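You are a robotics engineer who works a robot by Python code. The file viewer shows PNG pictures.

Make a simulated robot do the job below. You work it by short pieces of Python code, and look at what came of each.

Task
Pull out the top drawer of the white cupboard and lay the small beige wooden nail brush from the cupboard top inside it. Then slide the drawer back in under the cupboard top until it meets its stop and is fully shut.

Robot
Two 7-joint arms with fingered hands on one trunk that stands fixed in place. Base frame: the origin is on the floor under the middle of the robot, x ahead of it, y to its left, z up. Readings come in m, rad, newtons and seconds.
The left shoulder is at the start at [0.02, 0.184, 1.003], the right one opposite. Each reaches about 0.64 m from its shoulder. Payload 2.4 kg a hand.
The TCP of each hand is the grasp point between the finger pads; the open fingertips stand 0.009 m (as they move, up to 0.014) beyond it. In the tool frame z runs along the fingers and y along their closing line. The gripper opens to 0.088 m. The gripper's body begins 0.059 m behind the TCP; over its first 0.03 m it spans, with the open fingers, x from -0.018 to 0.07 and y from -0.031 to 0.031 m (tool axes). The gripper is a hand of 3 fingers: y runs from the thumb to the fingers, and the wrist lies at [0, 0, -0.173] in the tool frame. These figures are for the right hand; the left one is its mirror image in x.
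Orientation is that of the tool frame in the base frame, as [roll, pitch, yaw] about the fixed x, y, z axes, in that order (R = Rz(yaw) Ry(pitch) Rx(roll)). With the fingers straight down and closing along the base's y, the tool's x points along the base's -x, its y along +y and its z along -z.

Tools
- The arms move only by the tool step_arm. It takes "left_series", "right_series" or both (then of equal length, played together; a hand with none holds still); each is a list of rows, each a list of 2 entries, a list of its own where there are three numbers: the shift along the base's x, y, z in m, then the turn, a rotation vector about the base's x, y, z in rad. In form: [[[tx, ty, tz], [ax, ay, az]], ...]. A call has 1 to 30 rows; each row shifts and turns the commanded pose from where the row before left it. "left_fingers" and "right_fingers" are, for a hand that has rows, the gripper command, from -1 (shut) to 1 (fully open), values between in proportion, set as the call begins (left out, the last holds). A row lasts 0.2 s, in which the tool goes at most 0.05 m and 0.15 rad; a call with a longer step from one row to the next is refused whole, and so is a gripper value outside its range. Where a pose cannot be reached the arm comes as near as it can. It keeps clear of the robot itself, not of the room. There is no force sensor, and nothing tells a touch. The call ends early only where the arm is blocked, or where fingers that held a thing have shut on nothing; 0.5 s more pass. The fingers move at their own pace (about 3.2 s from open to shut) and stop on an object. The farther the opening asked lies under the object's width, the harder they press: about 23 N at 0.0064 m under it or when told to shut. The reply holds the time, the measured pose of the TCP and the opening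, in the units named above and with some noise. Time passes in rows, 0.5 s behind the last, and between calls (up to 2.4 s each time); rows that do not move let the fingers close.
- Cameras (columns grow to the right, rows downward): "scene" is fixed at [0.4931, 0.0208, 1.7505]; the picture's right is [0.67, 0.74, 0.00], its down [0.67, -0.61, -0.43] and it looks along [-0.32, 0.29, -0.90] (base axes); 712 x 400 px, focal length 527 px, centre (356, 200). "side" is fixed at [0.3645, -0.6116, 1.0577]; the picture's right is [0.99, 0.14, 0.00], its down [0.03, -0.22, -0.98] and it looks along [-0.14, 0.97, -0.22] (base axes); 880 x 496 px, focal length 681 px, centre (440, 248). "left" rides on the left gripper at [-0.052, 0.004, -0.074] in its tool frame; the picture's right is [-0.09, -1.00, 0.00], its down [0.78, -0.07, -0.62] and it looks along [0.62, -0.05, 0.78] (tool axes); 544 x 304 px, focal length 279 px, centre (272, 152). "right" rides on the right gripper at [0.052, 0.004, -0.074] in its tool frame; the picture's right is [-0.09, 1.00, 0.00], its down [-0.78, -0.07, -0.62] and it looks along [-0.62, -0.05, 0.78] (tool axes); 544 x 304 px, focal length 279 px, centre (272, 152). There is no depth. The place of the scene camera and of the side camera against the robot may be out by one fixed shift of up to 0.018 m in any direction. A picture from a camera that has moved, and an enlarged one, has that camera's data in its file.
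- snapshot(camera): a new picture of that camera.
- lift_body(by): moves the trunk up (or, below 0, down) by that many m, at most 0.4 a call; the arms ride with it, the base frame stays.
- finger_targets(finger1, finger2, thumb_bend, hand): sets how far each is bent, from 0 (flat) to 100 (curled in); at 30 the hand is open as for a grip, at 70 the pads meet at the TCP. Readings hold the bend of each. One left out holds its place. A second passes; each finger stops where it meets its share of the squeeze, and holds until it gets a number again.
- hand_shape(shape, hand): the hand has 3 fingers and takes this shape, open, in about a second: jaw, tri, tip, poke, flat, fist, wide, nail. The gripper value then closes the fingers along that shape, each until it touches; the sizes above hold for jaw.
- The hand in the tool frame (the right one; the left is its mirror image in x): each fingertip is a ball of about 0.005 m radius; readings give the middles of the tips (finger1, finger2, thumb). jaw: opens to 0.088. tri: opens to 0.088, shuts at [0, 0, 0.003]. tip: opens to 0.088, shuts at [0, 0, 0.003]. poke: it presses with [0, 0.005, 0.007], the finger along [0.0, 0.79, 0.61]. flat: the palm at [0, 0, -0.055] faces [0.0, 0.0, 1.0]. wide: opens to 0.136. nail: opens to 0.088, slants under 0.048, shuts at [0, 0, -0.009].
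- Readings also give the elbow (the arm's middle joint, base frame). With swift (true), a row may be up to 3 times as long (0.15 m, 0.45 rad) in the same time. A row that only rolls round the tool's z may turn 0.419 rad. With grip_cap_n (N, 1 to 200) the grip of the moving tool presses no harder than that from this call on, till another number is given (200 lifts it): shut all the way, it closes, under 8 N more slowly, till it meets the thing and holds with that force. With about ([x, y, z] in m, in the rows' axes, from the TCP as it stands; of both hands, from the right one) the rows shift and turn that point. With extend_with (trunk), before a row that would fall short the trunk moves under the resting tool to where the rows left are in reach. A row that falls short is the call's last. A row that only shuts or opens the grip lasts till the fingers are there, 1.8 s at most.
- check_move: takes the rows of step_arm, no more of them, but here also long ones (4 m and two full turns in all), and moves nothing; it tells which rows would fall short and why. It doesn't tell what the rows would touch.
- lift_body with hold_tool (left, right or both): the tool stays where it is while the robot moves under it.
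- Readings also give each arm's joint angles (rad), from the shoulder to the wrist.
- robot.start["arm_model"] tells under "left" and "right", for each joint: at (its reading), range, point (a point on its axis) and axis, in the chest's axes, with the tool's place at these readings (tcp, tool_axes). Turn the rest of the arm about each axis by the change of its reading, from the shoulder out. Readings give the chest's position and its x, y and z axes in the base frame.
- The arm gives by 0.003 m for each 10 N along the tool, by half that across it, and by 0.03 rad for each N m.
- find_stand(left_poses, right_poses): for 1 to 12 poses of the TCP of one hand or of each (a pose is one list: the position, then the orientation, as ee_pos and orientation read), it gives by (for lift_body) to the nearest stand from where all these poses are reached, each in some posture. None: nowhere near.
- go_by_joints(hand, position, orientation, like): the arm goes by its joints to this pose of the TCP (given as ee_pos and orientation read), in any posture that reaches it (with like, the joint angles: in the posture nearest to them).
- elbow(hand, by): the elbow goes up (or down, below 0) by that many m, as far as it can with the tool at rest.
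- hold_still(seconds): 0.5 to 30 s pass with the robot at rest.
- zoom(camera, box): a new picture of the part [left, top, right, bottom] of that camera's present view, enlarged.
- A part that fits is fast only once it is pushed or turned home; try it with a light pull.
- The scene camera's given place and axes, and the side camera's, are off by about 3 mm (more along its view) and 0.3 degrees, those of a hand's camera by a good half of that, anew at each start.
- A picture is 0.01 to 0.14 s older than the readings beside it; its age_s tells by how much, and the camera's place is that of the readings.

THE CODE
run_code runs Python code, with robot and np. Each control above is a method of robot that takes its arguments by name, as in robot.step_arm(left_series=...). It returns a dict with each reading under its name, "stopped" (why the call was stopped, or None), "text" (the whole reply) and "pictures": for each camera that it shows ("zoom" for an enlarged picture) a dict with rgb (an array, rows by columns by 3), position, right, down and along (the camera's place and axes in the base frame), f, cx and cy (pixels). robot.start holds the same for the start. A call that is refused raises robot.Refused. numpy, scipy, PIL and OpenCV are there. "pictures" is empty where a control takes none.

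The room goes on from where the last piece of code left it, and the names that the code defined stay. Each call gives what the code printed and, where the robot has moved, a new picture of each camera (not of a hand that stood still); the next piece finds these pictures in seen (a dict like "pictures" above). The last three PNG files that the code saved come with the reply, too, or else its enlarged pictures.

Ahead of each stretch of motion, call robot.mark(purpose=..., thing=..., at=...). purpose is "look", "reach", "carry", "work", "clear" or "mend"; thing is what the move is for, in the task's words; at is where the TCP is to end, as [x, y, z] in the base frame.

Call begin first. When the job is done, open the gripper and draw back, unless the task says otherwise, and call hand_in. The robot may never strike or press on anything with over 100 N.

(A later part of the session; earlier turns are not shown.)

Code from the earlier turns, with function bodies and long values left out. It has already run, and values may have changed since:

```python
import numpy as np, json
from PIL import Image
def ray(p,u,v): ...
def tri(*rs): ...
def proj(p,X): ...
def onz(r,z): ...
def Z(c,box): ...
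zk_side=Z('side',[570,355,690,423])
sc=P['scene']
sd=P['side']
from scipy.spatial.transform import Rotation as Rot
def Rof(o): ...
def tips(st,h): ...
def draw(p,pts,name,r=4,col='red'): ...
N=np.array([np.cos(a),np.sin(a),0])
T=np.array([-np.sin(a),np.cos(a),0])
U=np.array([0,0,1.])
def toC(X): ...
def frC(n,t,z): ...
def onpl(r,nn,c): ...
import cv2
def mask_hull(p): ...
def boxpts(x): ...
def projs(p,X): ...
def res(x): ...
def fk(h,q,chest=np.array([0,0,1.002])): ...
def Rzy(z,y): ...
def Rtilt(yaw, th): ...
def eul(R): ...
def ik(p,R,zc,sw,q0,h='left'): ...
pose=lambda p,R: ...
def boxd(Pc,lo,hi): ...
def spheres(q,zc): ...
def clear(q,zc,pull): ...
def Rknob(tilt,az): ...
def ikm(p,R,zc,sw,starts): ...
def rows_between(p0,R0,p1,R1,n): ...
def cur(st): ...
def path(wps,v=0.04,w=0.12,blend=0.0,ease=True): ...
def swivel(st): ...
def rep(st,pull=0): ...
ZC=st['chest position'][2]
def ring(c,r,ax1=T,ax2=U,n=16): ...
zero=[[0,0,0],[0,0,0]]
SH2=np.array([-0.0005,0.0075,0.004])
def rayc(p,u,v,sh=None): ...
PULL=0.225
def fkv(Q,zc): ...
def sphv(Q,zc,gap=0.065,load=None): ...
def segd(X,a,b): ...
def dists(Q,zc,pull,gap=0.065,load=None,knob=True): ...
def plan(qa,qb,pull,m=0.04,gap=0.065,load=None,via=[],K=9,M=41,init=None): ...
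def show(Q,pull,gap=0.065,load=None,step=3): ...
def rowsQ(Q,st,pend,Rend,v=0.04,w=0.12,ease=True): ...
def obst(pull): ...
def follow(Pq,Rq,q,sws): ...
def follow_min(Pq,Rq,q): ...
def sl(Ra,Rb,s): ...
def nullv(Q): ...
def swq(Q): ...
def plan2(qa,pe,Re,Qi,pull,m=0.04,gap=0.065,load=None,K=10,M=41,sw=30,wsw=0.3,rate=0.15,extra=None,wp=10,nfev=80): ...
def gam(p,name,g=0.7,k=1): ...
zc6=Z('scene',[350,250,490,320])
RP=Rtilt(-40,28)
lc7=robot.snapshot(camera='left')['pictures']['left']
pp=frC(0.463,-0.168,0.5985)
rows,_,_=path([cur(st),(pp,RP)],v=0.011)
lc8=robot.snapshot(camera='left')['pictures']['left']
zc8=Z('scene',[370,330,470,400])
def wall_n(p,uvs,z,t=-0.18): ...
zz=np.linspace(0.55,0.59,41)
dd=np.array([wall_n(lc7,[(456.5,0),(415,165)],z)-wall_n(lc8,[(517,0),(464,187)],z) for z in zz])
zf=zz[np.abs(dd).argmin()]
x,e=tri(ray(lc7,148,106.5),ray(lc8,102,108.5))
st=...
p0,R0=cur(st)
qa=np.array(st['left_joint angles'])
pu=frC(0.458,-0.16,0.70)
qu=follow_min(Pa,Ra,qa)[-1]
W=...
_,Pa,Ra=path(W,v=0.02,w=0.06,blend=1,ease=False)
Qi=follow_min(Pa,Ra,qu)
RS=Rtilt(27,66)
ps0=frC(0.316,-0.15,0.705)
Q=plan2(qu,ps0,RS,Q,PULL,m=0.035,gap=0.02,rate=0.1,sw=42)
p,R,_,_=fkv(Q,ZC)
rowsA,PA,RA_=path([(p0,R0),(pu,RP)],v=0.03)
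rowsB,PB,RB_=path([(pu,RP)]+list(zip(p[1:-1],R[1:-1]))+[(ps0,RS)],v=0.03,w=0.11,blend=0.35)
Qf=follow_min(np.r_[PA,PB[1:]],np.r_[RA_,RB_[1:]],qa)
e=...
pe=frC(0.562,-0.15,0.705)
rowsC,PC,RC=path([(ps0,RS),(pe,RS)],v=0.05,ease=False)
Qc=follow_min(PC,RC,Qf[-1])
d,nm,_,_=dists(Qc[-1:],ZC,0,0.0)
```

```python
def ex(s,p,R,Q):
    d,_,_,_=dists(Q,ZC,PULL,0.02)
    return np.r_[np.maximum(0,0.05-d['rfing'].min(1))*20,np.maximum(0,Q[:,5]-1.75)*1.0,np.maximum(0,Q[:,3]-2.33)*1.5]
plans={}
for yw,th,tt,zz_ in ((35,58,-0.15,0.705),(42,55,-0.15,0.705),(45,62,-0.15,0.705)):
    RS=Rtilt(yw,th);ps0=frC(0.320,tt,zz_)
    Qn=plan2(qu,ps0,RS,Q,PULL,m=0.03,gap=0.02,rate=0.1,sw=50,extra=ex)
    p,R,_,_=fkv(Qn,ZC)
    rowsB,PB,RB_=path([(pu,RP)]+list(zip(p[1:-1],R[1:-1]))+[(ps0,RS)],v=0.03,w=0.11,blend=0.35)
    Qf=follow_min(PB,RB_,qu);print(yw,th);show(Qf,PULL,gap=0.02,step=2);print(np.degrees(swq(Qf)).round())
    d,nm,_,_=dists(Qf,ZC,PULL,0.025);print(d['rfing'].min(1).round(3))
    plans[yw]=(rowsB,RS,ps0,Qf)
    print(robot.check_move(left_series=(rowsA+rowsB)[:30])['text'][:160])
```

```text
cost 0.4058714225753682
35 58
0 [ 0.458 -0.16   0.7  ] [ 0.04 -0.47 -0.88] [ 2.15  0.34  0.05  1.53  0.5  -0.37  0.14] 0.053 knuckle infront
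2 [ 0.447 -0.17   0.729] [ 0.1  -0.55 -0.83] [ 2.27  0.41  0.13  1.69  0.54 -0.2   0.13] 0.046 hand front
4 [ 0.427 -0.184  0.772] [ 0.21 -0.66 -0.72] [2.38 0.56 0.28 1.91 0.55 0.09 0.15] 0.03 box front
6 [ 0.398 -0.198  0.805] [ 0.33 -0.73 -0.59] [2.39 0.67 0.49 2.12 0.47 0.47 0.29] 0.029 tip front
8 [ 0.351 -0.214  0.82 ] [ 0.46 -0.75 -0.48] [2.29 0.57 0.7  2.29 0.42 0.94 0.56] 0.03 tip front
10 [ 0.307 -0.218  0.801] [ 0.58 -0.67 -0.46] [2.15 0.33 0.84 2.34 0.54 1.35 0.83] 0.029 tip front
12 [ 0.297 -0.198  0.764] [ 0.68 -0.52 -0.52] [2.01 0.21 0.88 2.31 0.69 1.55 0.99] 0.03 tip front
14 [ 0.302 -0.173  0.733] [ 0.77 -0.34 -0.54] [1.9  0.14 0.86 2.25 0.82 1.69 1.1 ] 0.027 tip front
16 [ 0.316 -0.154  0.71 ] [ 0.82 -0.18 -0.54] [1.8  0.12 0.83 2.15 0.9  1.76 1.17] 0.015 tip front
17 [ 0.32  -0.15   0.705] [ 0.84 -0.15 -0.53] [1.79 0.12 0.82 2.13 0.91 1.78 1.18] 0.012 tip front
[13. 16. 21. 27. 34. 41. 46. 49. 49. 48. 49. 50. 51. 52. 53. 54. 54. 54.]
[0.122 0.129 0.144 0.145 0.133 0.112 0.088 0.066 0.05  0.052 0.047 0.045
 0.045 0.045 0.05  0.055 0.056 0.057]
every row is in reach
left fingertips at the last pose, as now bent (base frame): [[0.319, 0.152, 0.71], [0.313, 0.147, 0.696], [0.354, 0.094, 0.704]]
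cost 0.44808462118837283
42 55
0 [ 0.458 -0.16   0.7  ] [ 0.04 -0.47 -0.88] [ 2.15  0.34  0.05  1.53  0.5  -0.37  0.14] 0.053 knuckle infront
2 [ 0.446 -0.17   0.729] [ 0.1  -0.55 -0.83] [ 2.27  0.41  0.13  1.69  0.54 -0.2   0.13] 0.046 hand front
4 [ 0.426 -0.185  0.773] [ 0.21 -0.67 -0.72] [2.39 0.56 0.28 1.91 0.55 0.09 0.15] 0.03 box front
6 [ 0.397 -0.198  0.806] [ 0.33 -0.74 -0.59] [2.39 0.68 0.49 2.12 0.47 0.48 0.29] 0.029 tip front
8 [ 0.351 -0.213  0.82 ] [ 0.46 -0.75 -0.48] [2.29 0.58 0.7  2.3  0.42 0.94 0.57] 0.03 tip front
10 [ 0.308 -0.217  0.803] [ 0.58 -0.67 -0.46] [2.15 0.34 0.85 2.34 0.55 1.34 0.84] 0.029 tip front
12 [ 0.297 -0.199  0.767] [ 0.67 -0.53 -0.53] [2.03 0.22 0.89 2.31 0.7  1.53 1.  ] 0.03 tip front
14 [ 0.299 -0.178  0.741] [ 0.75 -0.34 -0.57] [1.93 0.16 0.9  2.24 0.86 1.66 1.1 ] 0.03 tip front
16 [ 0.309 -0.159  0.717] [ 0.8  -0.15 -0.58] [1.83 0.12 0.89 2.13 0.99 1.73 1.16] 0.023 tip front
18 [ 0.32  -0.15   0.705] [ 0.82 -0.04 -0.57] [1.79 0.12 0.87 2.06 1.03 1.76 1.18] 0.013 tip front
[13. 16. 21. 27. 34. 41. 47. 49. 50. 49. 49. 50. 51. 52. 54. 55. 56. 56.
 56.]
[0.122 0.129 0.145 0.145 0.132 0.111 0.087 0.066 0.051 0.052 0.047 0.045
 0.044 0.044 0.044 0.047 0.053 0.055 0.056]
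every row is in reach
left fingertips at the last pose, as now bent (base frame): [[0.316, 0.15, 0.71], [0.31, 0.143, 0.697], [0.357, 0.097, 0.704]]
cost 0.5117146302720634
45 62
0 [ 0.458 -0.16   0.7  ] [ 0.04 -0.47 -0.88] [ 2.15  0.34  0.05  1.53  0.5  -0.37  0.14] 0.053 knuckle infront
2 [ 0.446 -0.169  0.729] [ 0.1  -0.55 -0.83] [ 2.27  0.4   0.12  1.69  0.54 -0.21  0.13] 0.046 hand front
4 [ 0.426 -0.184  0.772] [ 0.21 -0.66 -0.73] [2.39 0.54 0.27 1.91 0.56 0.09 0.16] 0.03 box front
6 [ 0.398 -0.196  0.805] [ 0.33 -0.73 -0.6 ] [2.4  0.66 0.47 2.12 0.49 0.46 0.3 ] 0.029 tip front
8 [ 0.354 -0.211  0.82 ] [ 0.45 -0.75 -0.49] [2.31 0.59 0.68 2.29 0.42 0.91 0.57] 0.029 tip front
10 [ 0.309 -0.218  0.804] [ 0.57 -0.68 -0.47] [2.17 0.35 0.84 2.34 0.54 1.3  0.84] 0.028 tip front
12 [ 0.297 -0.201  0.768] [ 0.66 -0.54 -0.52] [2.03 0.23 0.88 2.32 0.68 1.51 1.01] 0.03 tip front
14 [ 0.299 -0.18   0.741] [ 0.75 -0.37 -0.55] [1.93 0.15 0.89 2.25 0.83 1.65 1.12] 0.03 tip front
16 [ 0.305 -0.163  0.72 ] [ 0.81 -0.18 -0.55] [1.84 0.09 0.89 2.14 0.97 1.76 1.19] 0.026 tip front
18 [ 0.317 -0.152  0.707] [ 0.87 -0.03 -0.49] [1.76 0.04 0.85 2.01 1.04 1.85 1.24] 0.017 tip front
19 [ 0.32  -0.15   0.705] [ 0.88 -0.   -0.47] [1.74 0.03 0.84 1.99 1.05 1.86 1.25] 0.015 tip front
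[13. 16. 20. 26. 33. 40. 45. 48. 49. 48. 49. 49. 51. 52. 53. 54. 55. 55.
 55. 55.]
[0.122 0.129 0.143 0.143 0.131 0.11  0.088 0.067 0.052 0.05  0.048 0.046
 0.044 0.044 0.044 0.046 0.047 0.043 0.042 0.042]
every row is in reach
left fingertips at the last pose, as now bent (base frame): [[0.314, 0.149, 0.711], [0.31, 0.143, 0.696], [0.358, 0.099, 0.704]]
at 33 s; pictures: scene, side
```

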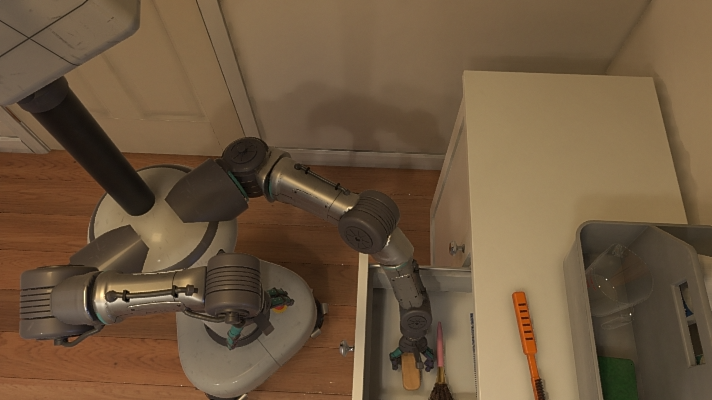

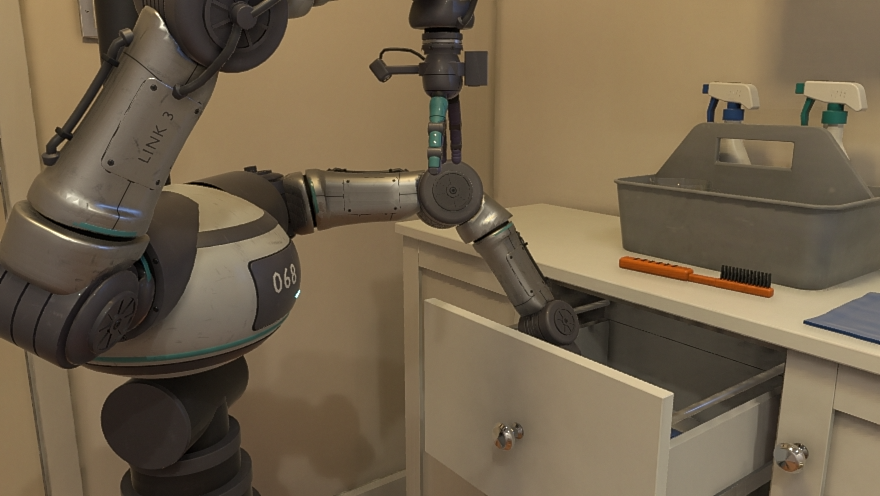

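```python
rowsB,RS,ps0,Qf=plans[35]
robot.mark(purpose='clear',thing='small beige wooden nail brush',at=pu.tolist())
st=robot.step_arm(left_series=rowsA);rep(st,PULL)
if st['stopped'] is None and np.linalg.norm(cur(st)[0]-pu)<0.006:
    if 'left' in st['pictures']: gam(st['pictures']['left'],'a.png',k=2)
    robot.mark(purpose='reach',thing='front of the top drawer',at=frC(0.335,-0.15,0.705).tolist())
    st=robot.step_arm(left_series=rowsB,left_fingers=-1,grip_cap_n=200);rep(st,PULL)
zc9=Z('scene',[290,260,500,400]);gam(zc9,'b.png')
zs9=Z('side',[380,330,620,480]);gam(zs9,'c.png')
```

```text
stopped None t 34.7 p [0.4362 0.2093 0.6986] C [ 0.4563 -0.1608  0.6986] z [ 0.0434 -0.4686 -0.8823] gap 0.0548 [45.0, 45.0, 45.0]
 tips [[-0.0076, 0.0324, 0.0023], [0.0081, 0.0321, 0.0041], [-0.0004, -0.0342, 0.0029]]
 q [2.155, 0.344, 0.061, 1.543, 0.494, -0.351, 0.14] elbow [0.2237, 0.2631, 1.0179] sw 14 chest [0.0007, -0.0005, 0.9123] (0.056, 'hand', 'front')
stopped None t 38.6 p [0.3329 0.1204 0.7057] C [ 0.3204 -0.1505  0.7057] z [ 0.8331 -0.1519 -0.5319] gap 0.0 [75.0, 76.0, 94.0]
 tips [[-0.008, -0.0042, 0.0032], [0.0081, -0.0038, 0.0005], [-0.0003, 0.0065, -0.0007]]
 q [1.829, 0.087, 0.787, 2.136, 0.939, 1.728, 1.21] elbow [0.2572, 0.1878, 0.954] sw 51 chest [0.0007, -0.0005, 0.9128] (0.047, 'cam', 'front')
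at 39 s; pictures: scene, left, side, b.png, c.png
```

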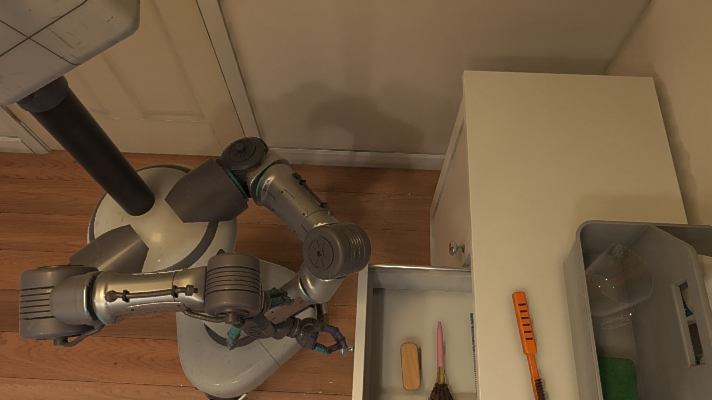

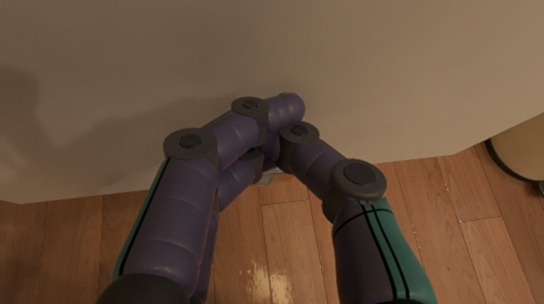

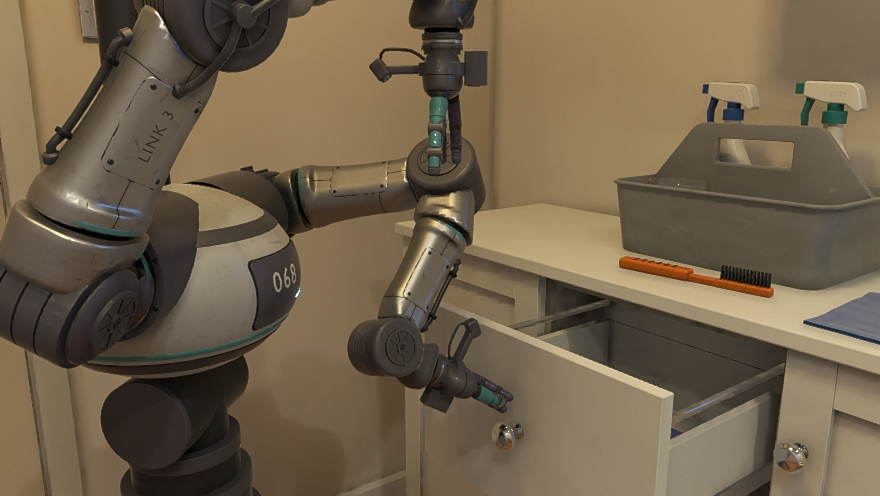

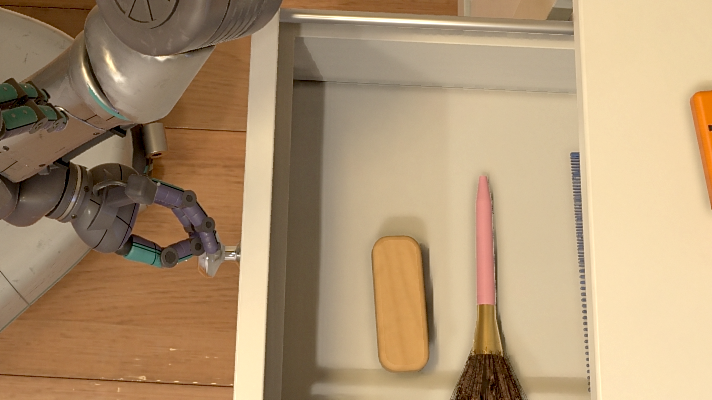

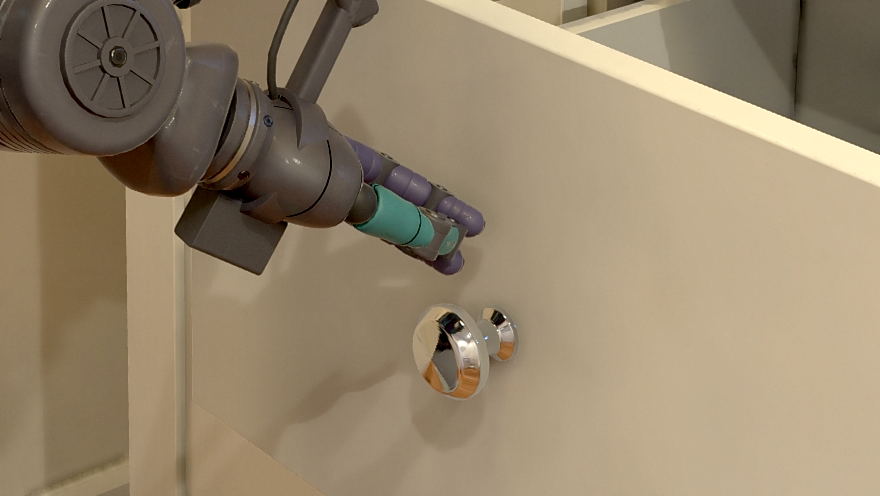

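```python
p0,R0=cur(st)
RE=Rtilt(35,70)
steps=np.array([4,6,6,6,8,11,14,15,15,15,15,15,15,15,15,15,14,12,10,8,6,4,2.5]);steps=steps/steps.sum()*(0.557-toC(p0)[0])
rv=Rot.from_matrix(RE@RS.T).as_rotvec();w=np.r_[np.zeros(6),np.ones(12),np.zeros(5)];w/=w.sum()
rows=[[(s*N).tolist(),(rv*w_).tolist()] for s,w_ in zip(steps,w)]
Pq=p0+np.outer(np.r_[0,np.cumsum(steps)],N);Rq=np.array([Rot.from_rotvec(rv*c).as_matrix()@R0 for c in np.r_[0,np.cumsum(w)]])
Qf=follow_min(Pq,Rq,np.array(st['left_joint angles']))
mn=9
for q,p_ in zip(Qf,Pq):
    c=clear(q,ZC,min(PULL,0.5605-toC(p_)[0]));mn=min(mn,c[0])
print('least arm clearance',mn,c)
ck=robot.check_move(left_series=rows);print(ck['text'])
if 'every row is in reach' in ck['text'] and mn>0.02:
    robot.mark(purpose='work',thing='top drawer',at=frC(0.562,-0.15,0.705).tolist())
    st=robot.step_arm(left_series=rows);rep(st,0)
zk_scene2=Z('scene',[410,325,530,393]);zk_side2=Z('side',[570,355,690,423]);zu2=Z('side',[740,320,880,399])
```

```text
least arm clearance 0.033 (0.04, 'cam', 'top')
every row is in reach
left fingertips at the last pose, as now bent (base frame): [[0.506, 0.288, 0.712], [0.501, 0.285, 0.697], [0.495, 0.291, 0.706]]
stopped None t 46.3 p [0.5004 0.289  0.7061] C [ 0.5581 -0.15    0.7061] z [ 0.923  -0.1655 -0.3474] gap 0.0298 [77.0, 76.0, 77.0]
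 tips [[-0.0082, -0.0071, 0.0017], [0.008, -0.0063, 0.0013], [0.0, 0.0013, -0.0042]]
 q [1.792, 0.375, 0.435, 1.466, 0.513, 1.119, 0.922] elbow [0.2455, 0.2631, 0.9416] sw 32 chest [0.0007, -0.0005, 0.9128] (0.04, 'cam', 'top')
at 47 s; pictures: scene, left, side, 108_zoom.png, 109_zoom.png, 110_zoom.png
```

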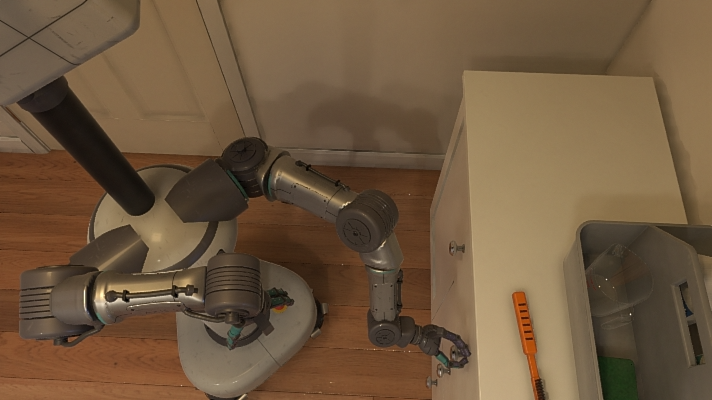

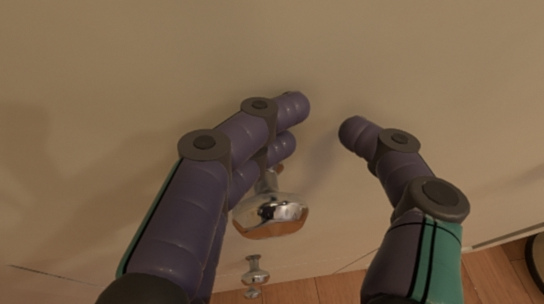

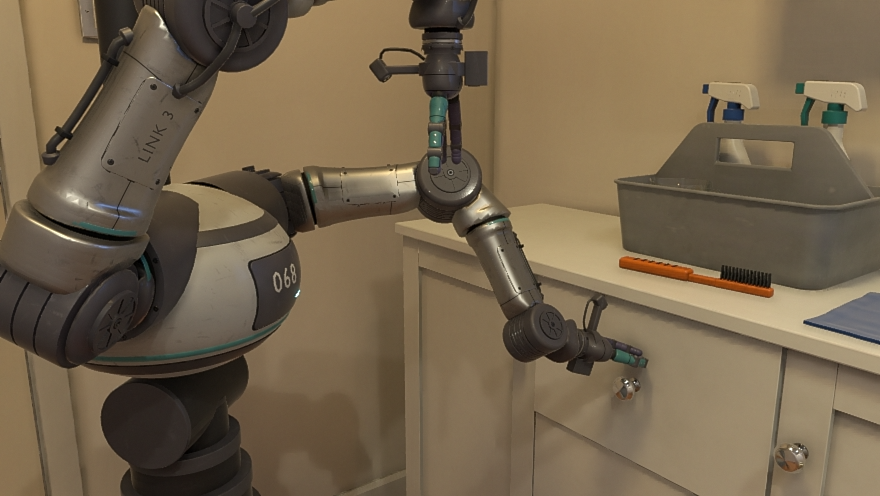

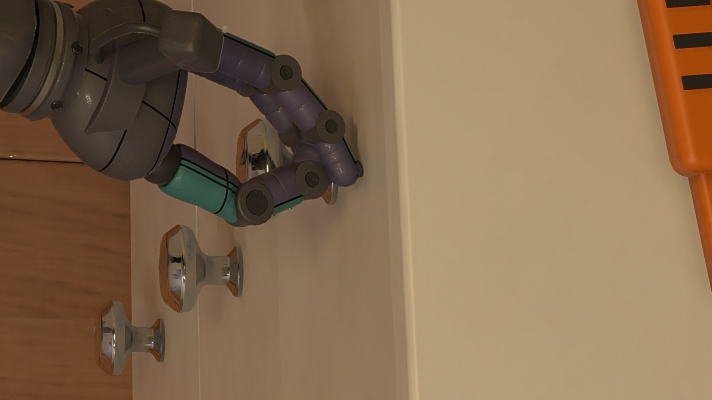

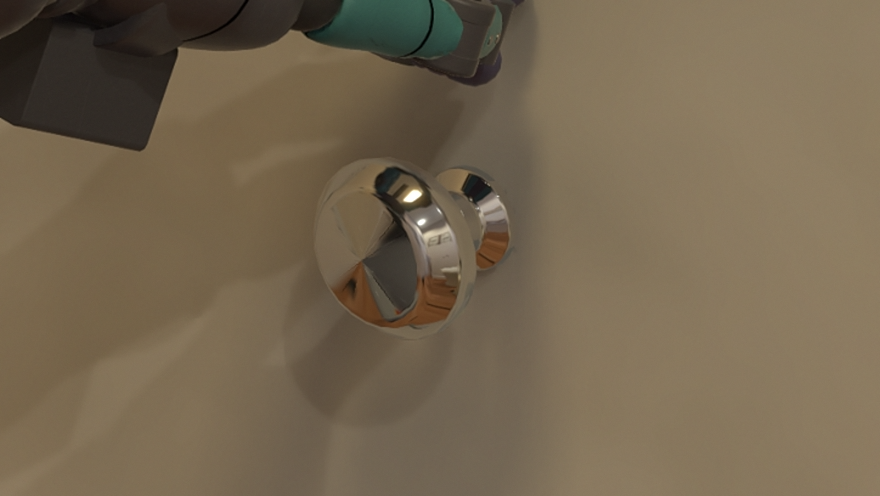

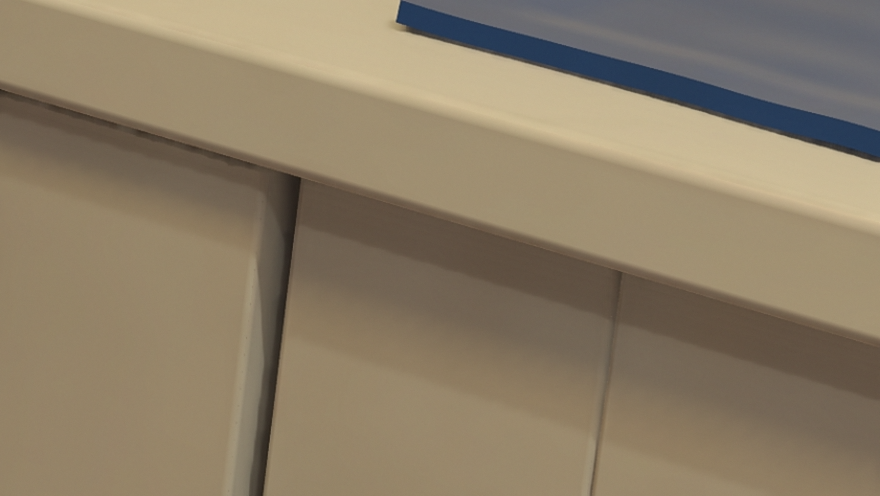

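```python
def knob_n(z,uv): return toC(onpl(rayc(z,*uv),T,-0.152))
print(knob_n(zk_side,(380,255)),knob_n(zk_side2,(361,261)))
r=robot.snapshot(camera='left');print(r['text']);gam(r['pictures']['left'],'a.png',k=2)
print(st['text'])
gam(Z('scene',[400,310,500,385]),'b.png')
```

```text
[ 0.5357 -0.152   0.6592] [ 0.5301 -0.152   0.6595]
taken
clock: 46.3
left_ee_pos: [0.5004, 0.289, 0.7061]
left_orientation: [3.132, 1.216, -2.543]
left_finger_gap: 0.0298
left_shape: jaw
left_bend: [77.0, 76.0, 77.0]
left_fingertips: [[-0.0082, -0.0071, 0.0017], [0.008, -0.0063, 0.0013], [0.0, 0.0013, -0.0042]]
left_joint angles: [1.792, 0.375, 0.435, 1.466, 0.513, 1.119, 0.922]
left_elbow: [0.2455, 0.2631, 0.9416]
right_ee_pos: [0.275, 0.027, 0.994]
right_orientation: [3.141, 0.001, -3.14]
right_finger_gap: 0.0881
right_shape: jaw
right_bend: [30.0, 30.0, 30.0]
right_fingertips: [[0.0078, 0.0494, 0.0035], [-0.0079, 0.0489, 0.0041], [0.0002, -0.0498, 0.0028]]
right_joint angles: [2.71, -0.105, 0.951, 1.127, -0.291, -1.669, -0.677]
right_elbow: [0.1308, -0.1379, 1.1212]
left joints allow a turn about the tool's z of: [4.712, -3.316]
trunk travel left (down, up): [-0.126, 0.704]
chest position: [0.0007, -0.0005, 0.9128]
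chest axes: [[1.0, 0.0, -0.0002], [0.0, 1.0, 0.0], [0.0002, 0.0, 1.0]]
at 49 s; pictures: a.png, b.png
```

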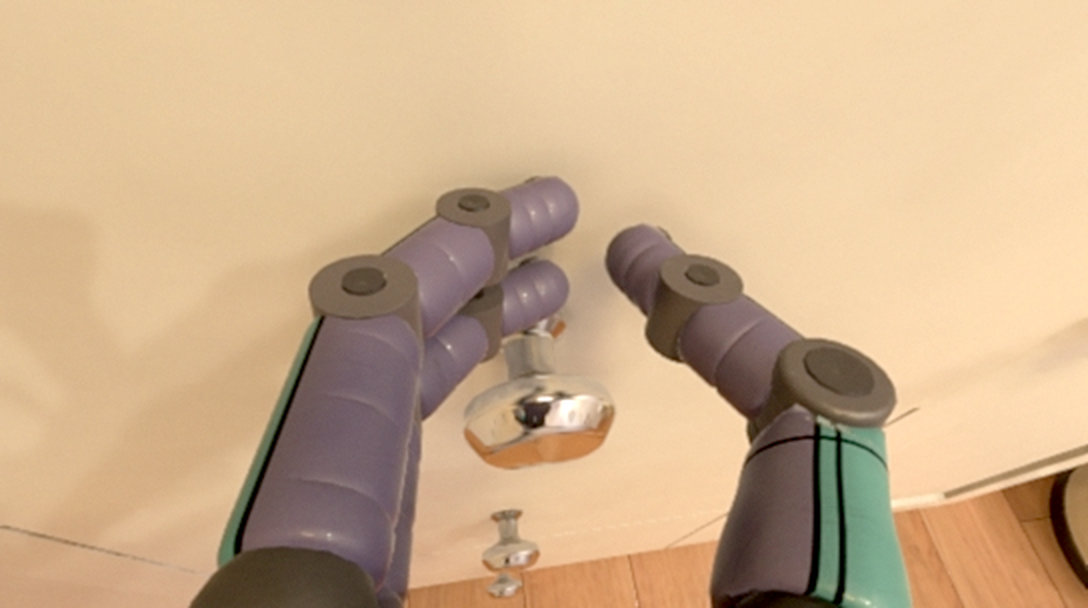

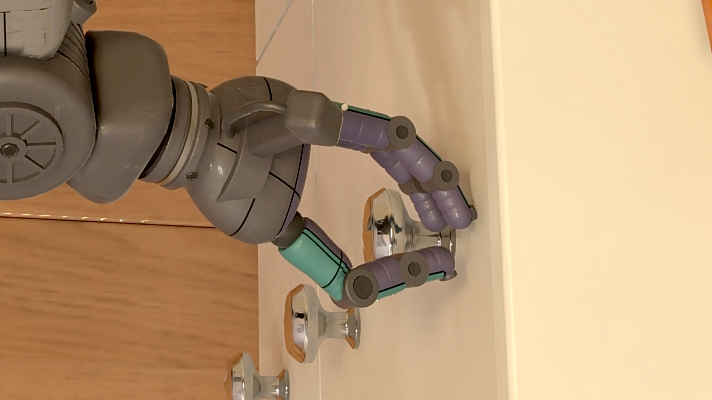

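```python
def gap_now():
    z=Z('scene',[410,325,530,393]);s=Z('side',[570,355,690,423])
    g=lambda p:cv2.cvtColor(p['rgb'].astype(np.uint8),cv2.COLOR_RGB2GRAY)
    tp=g(zk_side)[200:335,330:480];m=cv2.matchTemplate(g(s),tp,cv2.TM_CCOEFF_NORMED);_,mx,_,loc=cv2.minMaxLoc(m)
    du=loc[0]-330;k=frC(0.545,-0.152,0.657)+SH2;per=(proj(zk_side,k+0.001*N)-proj(zk_side,k))[0]
    return -du/per*0.001,mx,loc
g0=gap_now();print(g0)
assert -0.001<g0[0]<0.007
d=g0[0]+0.001
robot.mark(purpose='work',thing='top drawer',at=(cur(st)[0]+d*N).tolist())
rows=[zero,zero]+[[(N*d/4).tolist(),[0,0,0]]]*4
st=robot.step_arm(left_series=rows,left_fingers=-0.6);rep(st,0)
print(gap_now());zu2=Z('side',[740,320,880,399])
```

```text
(np.float64(0.0017617625866689689), 0.9092810750007629, (324, 202))
stopped None t 50.7 p [0.5003 0.289  0.7058] C [ 0.558  -0.1499  0.7058] z [ 0.9248 -0.163  -0.3436] gap 0.0183 [62.0, 62.0, 62.0]
 tips [[-0.0086, 0.015, 0.0032], [0.0081, 0.0142, 0.003], [-0.0001, -0.0145, 0.0026]]
 q [1.789, 0.377, 0.435, 1.463, 0.513, 1.119, 0.922] elbow [0.2456, 0.262, 0.9387] sw 32 chest [0.0001, -0.0008, 0.9128] (0.039, 'cam', 'top')
(np.float64(0.0), 0.9360417723655701, (330, 200))
at 51 s; pictures: scene, left, side, 117_zoom.png, 118_zoom.png, 119_zoom.png
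```

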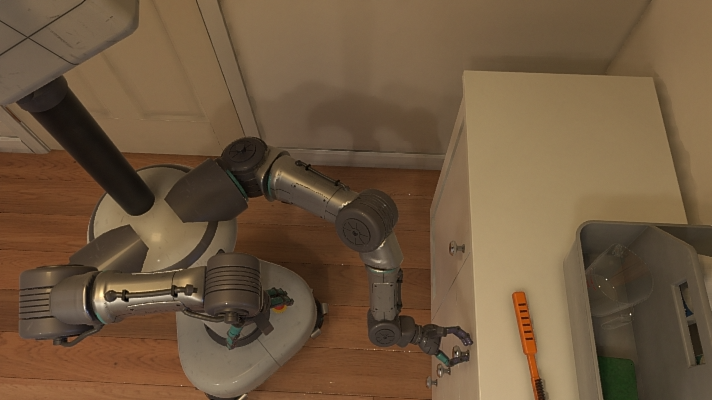

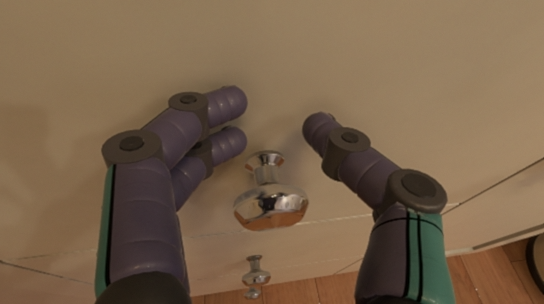

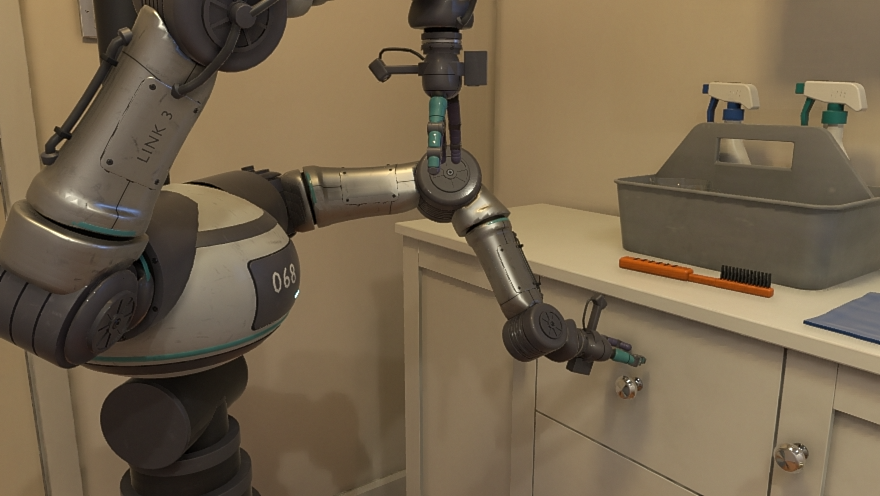

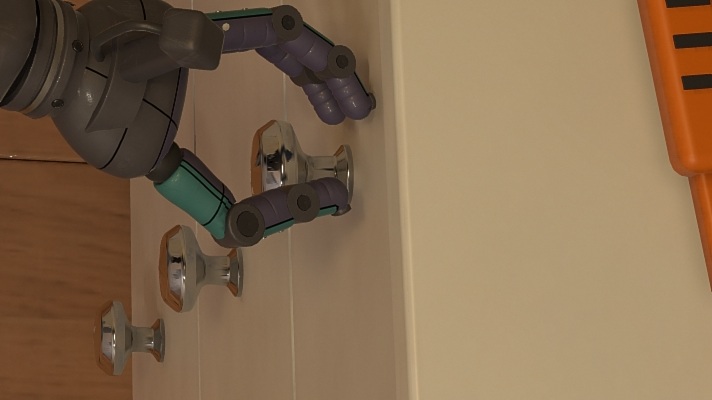

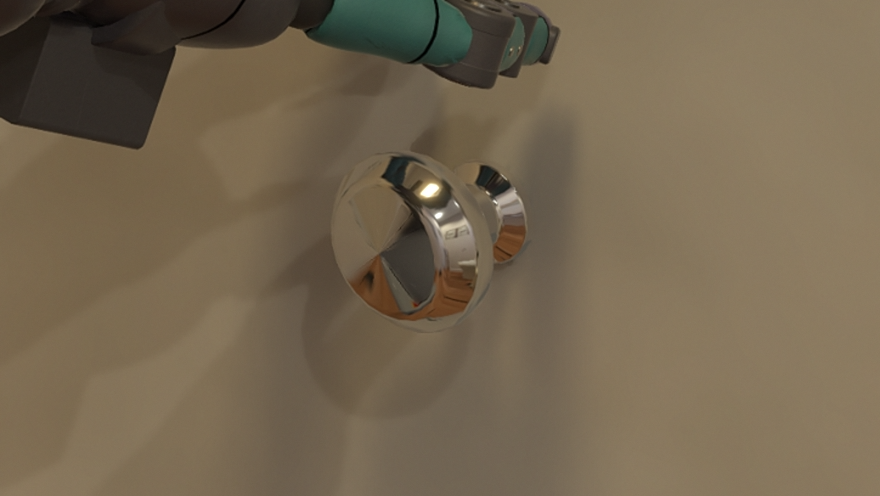

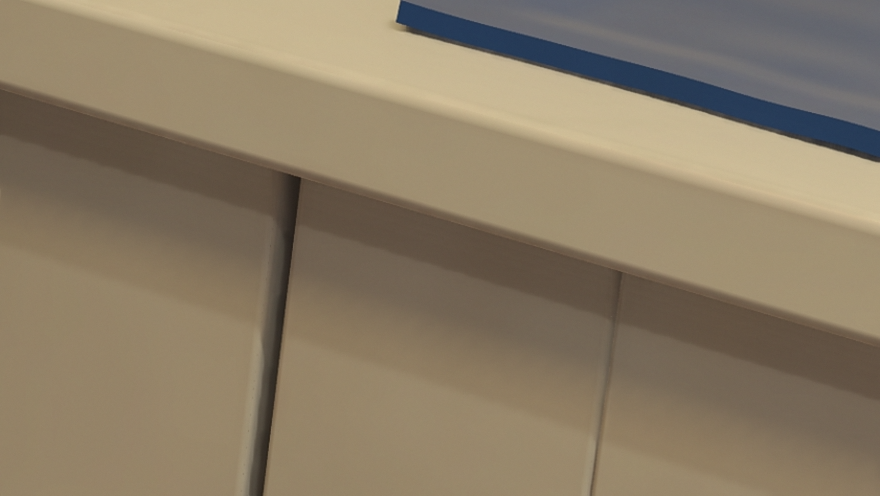

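```python
p0,R0=cur(st);pe=p0-0.12*N+0.025*U
rows,_,_=path([(p0,R0),(pe,R0)],v=0.015)
ck=robot.check_move(left_series=rows);print(ck['text'])
if 'every row is in reach' in ck['text']:
    robot.mark(purpose='clear',thing='top drawer',at=pe.tolist())
    st=robot.step_arm(left_series=rows,left_fingers=1);rep(st,0)
print(gap_now())
sn=robot.snapshot(camera='side')['pictures']['side'];cn=robot.snapshot(camera='scene')['pictures']['scene']
Image.fromarray(np.clip(np.abs(sn['rgb'].astype(int)-sd['rgb'].astype(int))*3,0,255).astype(np.uint8)).save('a.png')
Image.fromarray(np.clip(np.abs(cn['rgb'].astype(int)-sc['rgb'].astype(int))*3,0,255).astype(np.uint8)).save('b.png')
Image.fromarray(Z('scene',[410,325,530,393])['rgb'].astype(np.uint8)).save('c.png')
```

```text
every row is in reach
left fingertips at the last pose, as now bent (base frame): [[0.413, 0.221, 0.737], [0.409, 0.217, 0.722], [0.428, 0.195, 0.729]]
stopped None t 53.1 p [0.4175 0.2071 0.7324] C [ 0.4415 -0.1492  0.7324] z [ 0.9239 -0.1647 -0.3455] gap 0.0879 [29.0, 29.0, 28.0]
 tips [[-0.008, 0.0501, 0.0044], [0.0074, 0.0505, 0.0037], [-0.0003, -0.0501, 0.0031]]
 q [1.922, 0.278, 0.545, 1.967, 0.649, 1.557, 1.056] elbow [0.2461, 0.2363, 0.9763] sw 38 chest [0.0007, -0.0006, 0.9128] (0.157, 'cam', 'top')
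(np.float64(0.0), 0.9926265478134155, (330, 200))
at 53 s; pictures: scene, left, side, a.png, b.png, c.png
```

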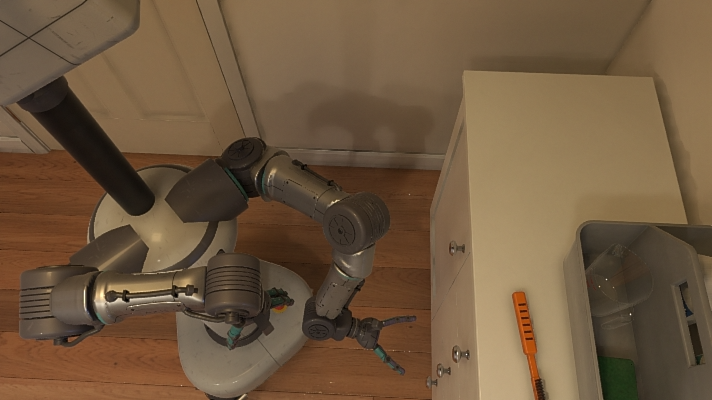

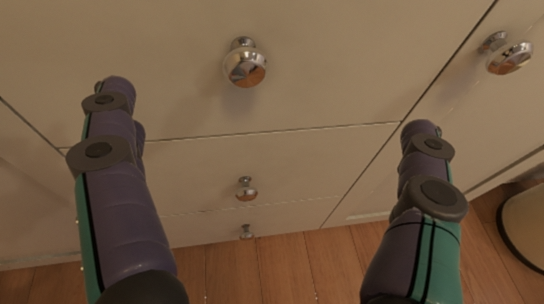

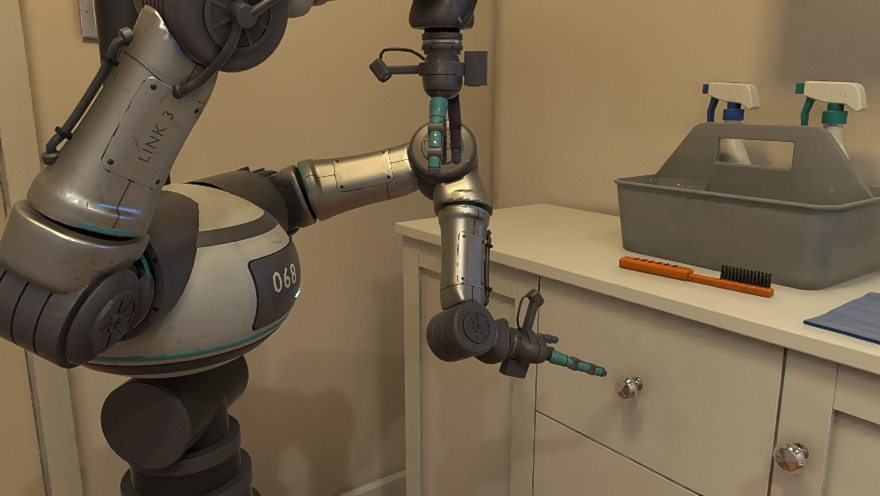

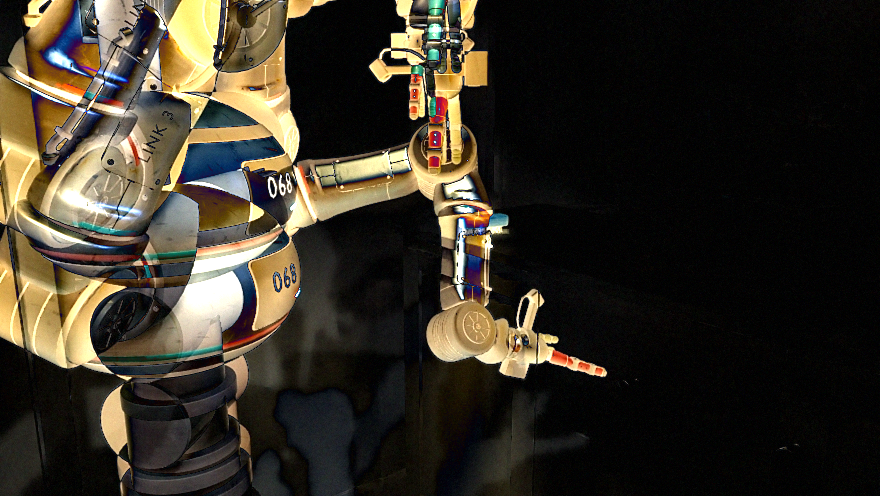

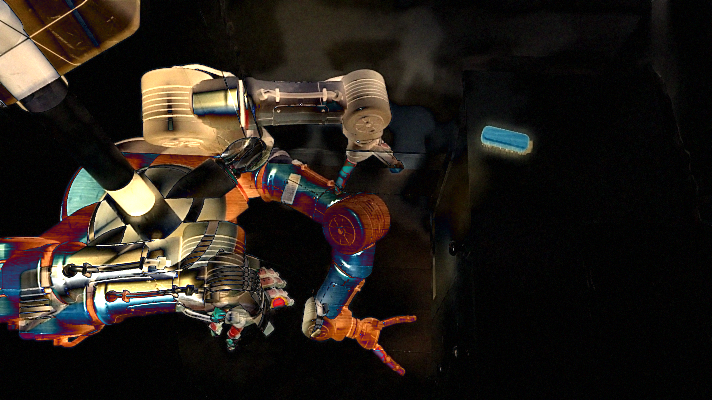

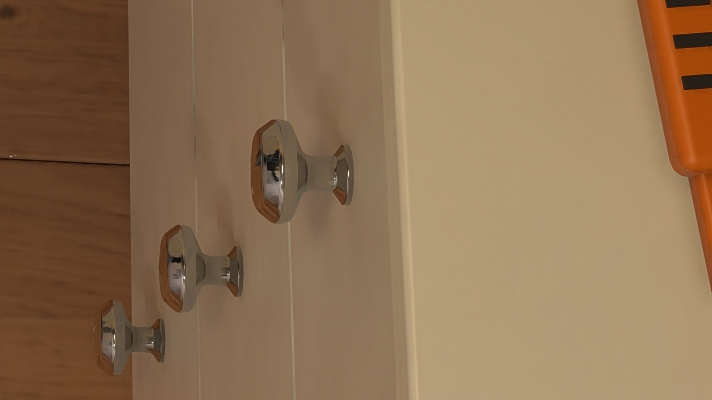

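Request:
hand_in()

```text
Handed in.
```

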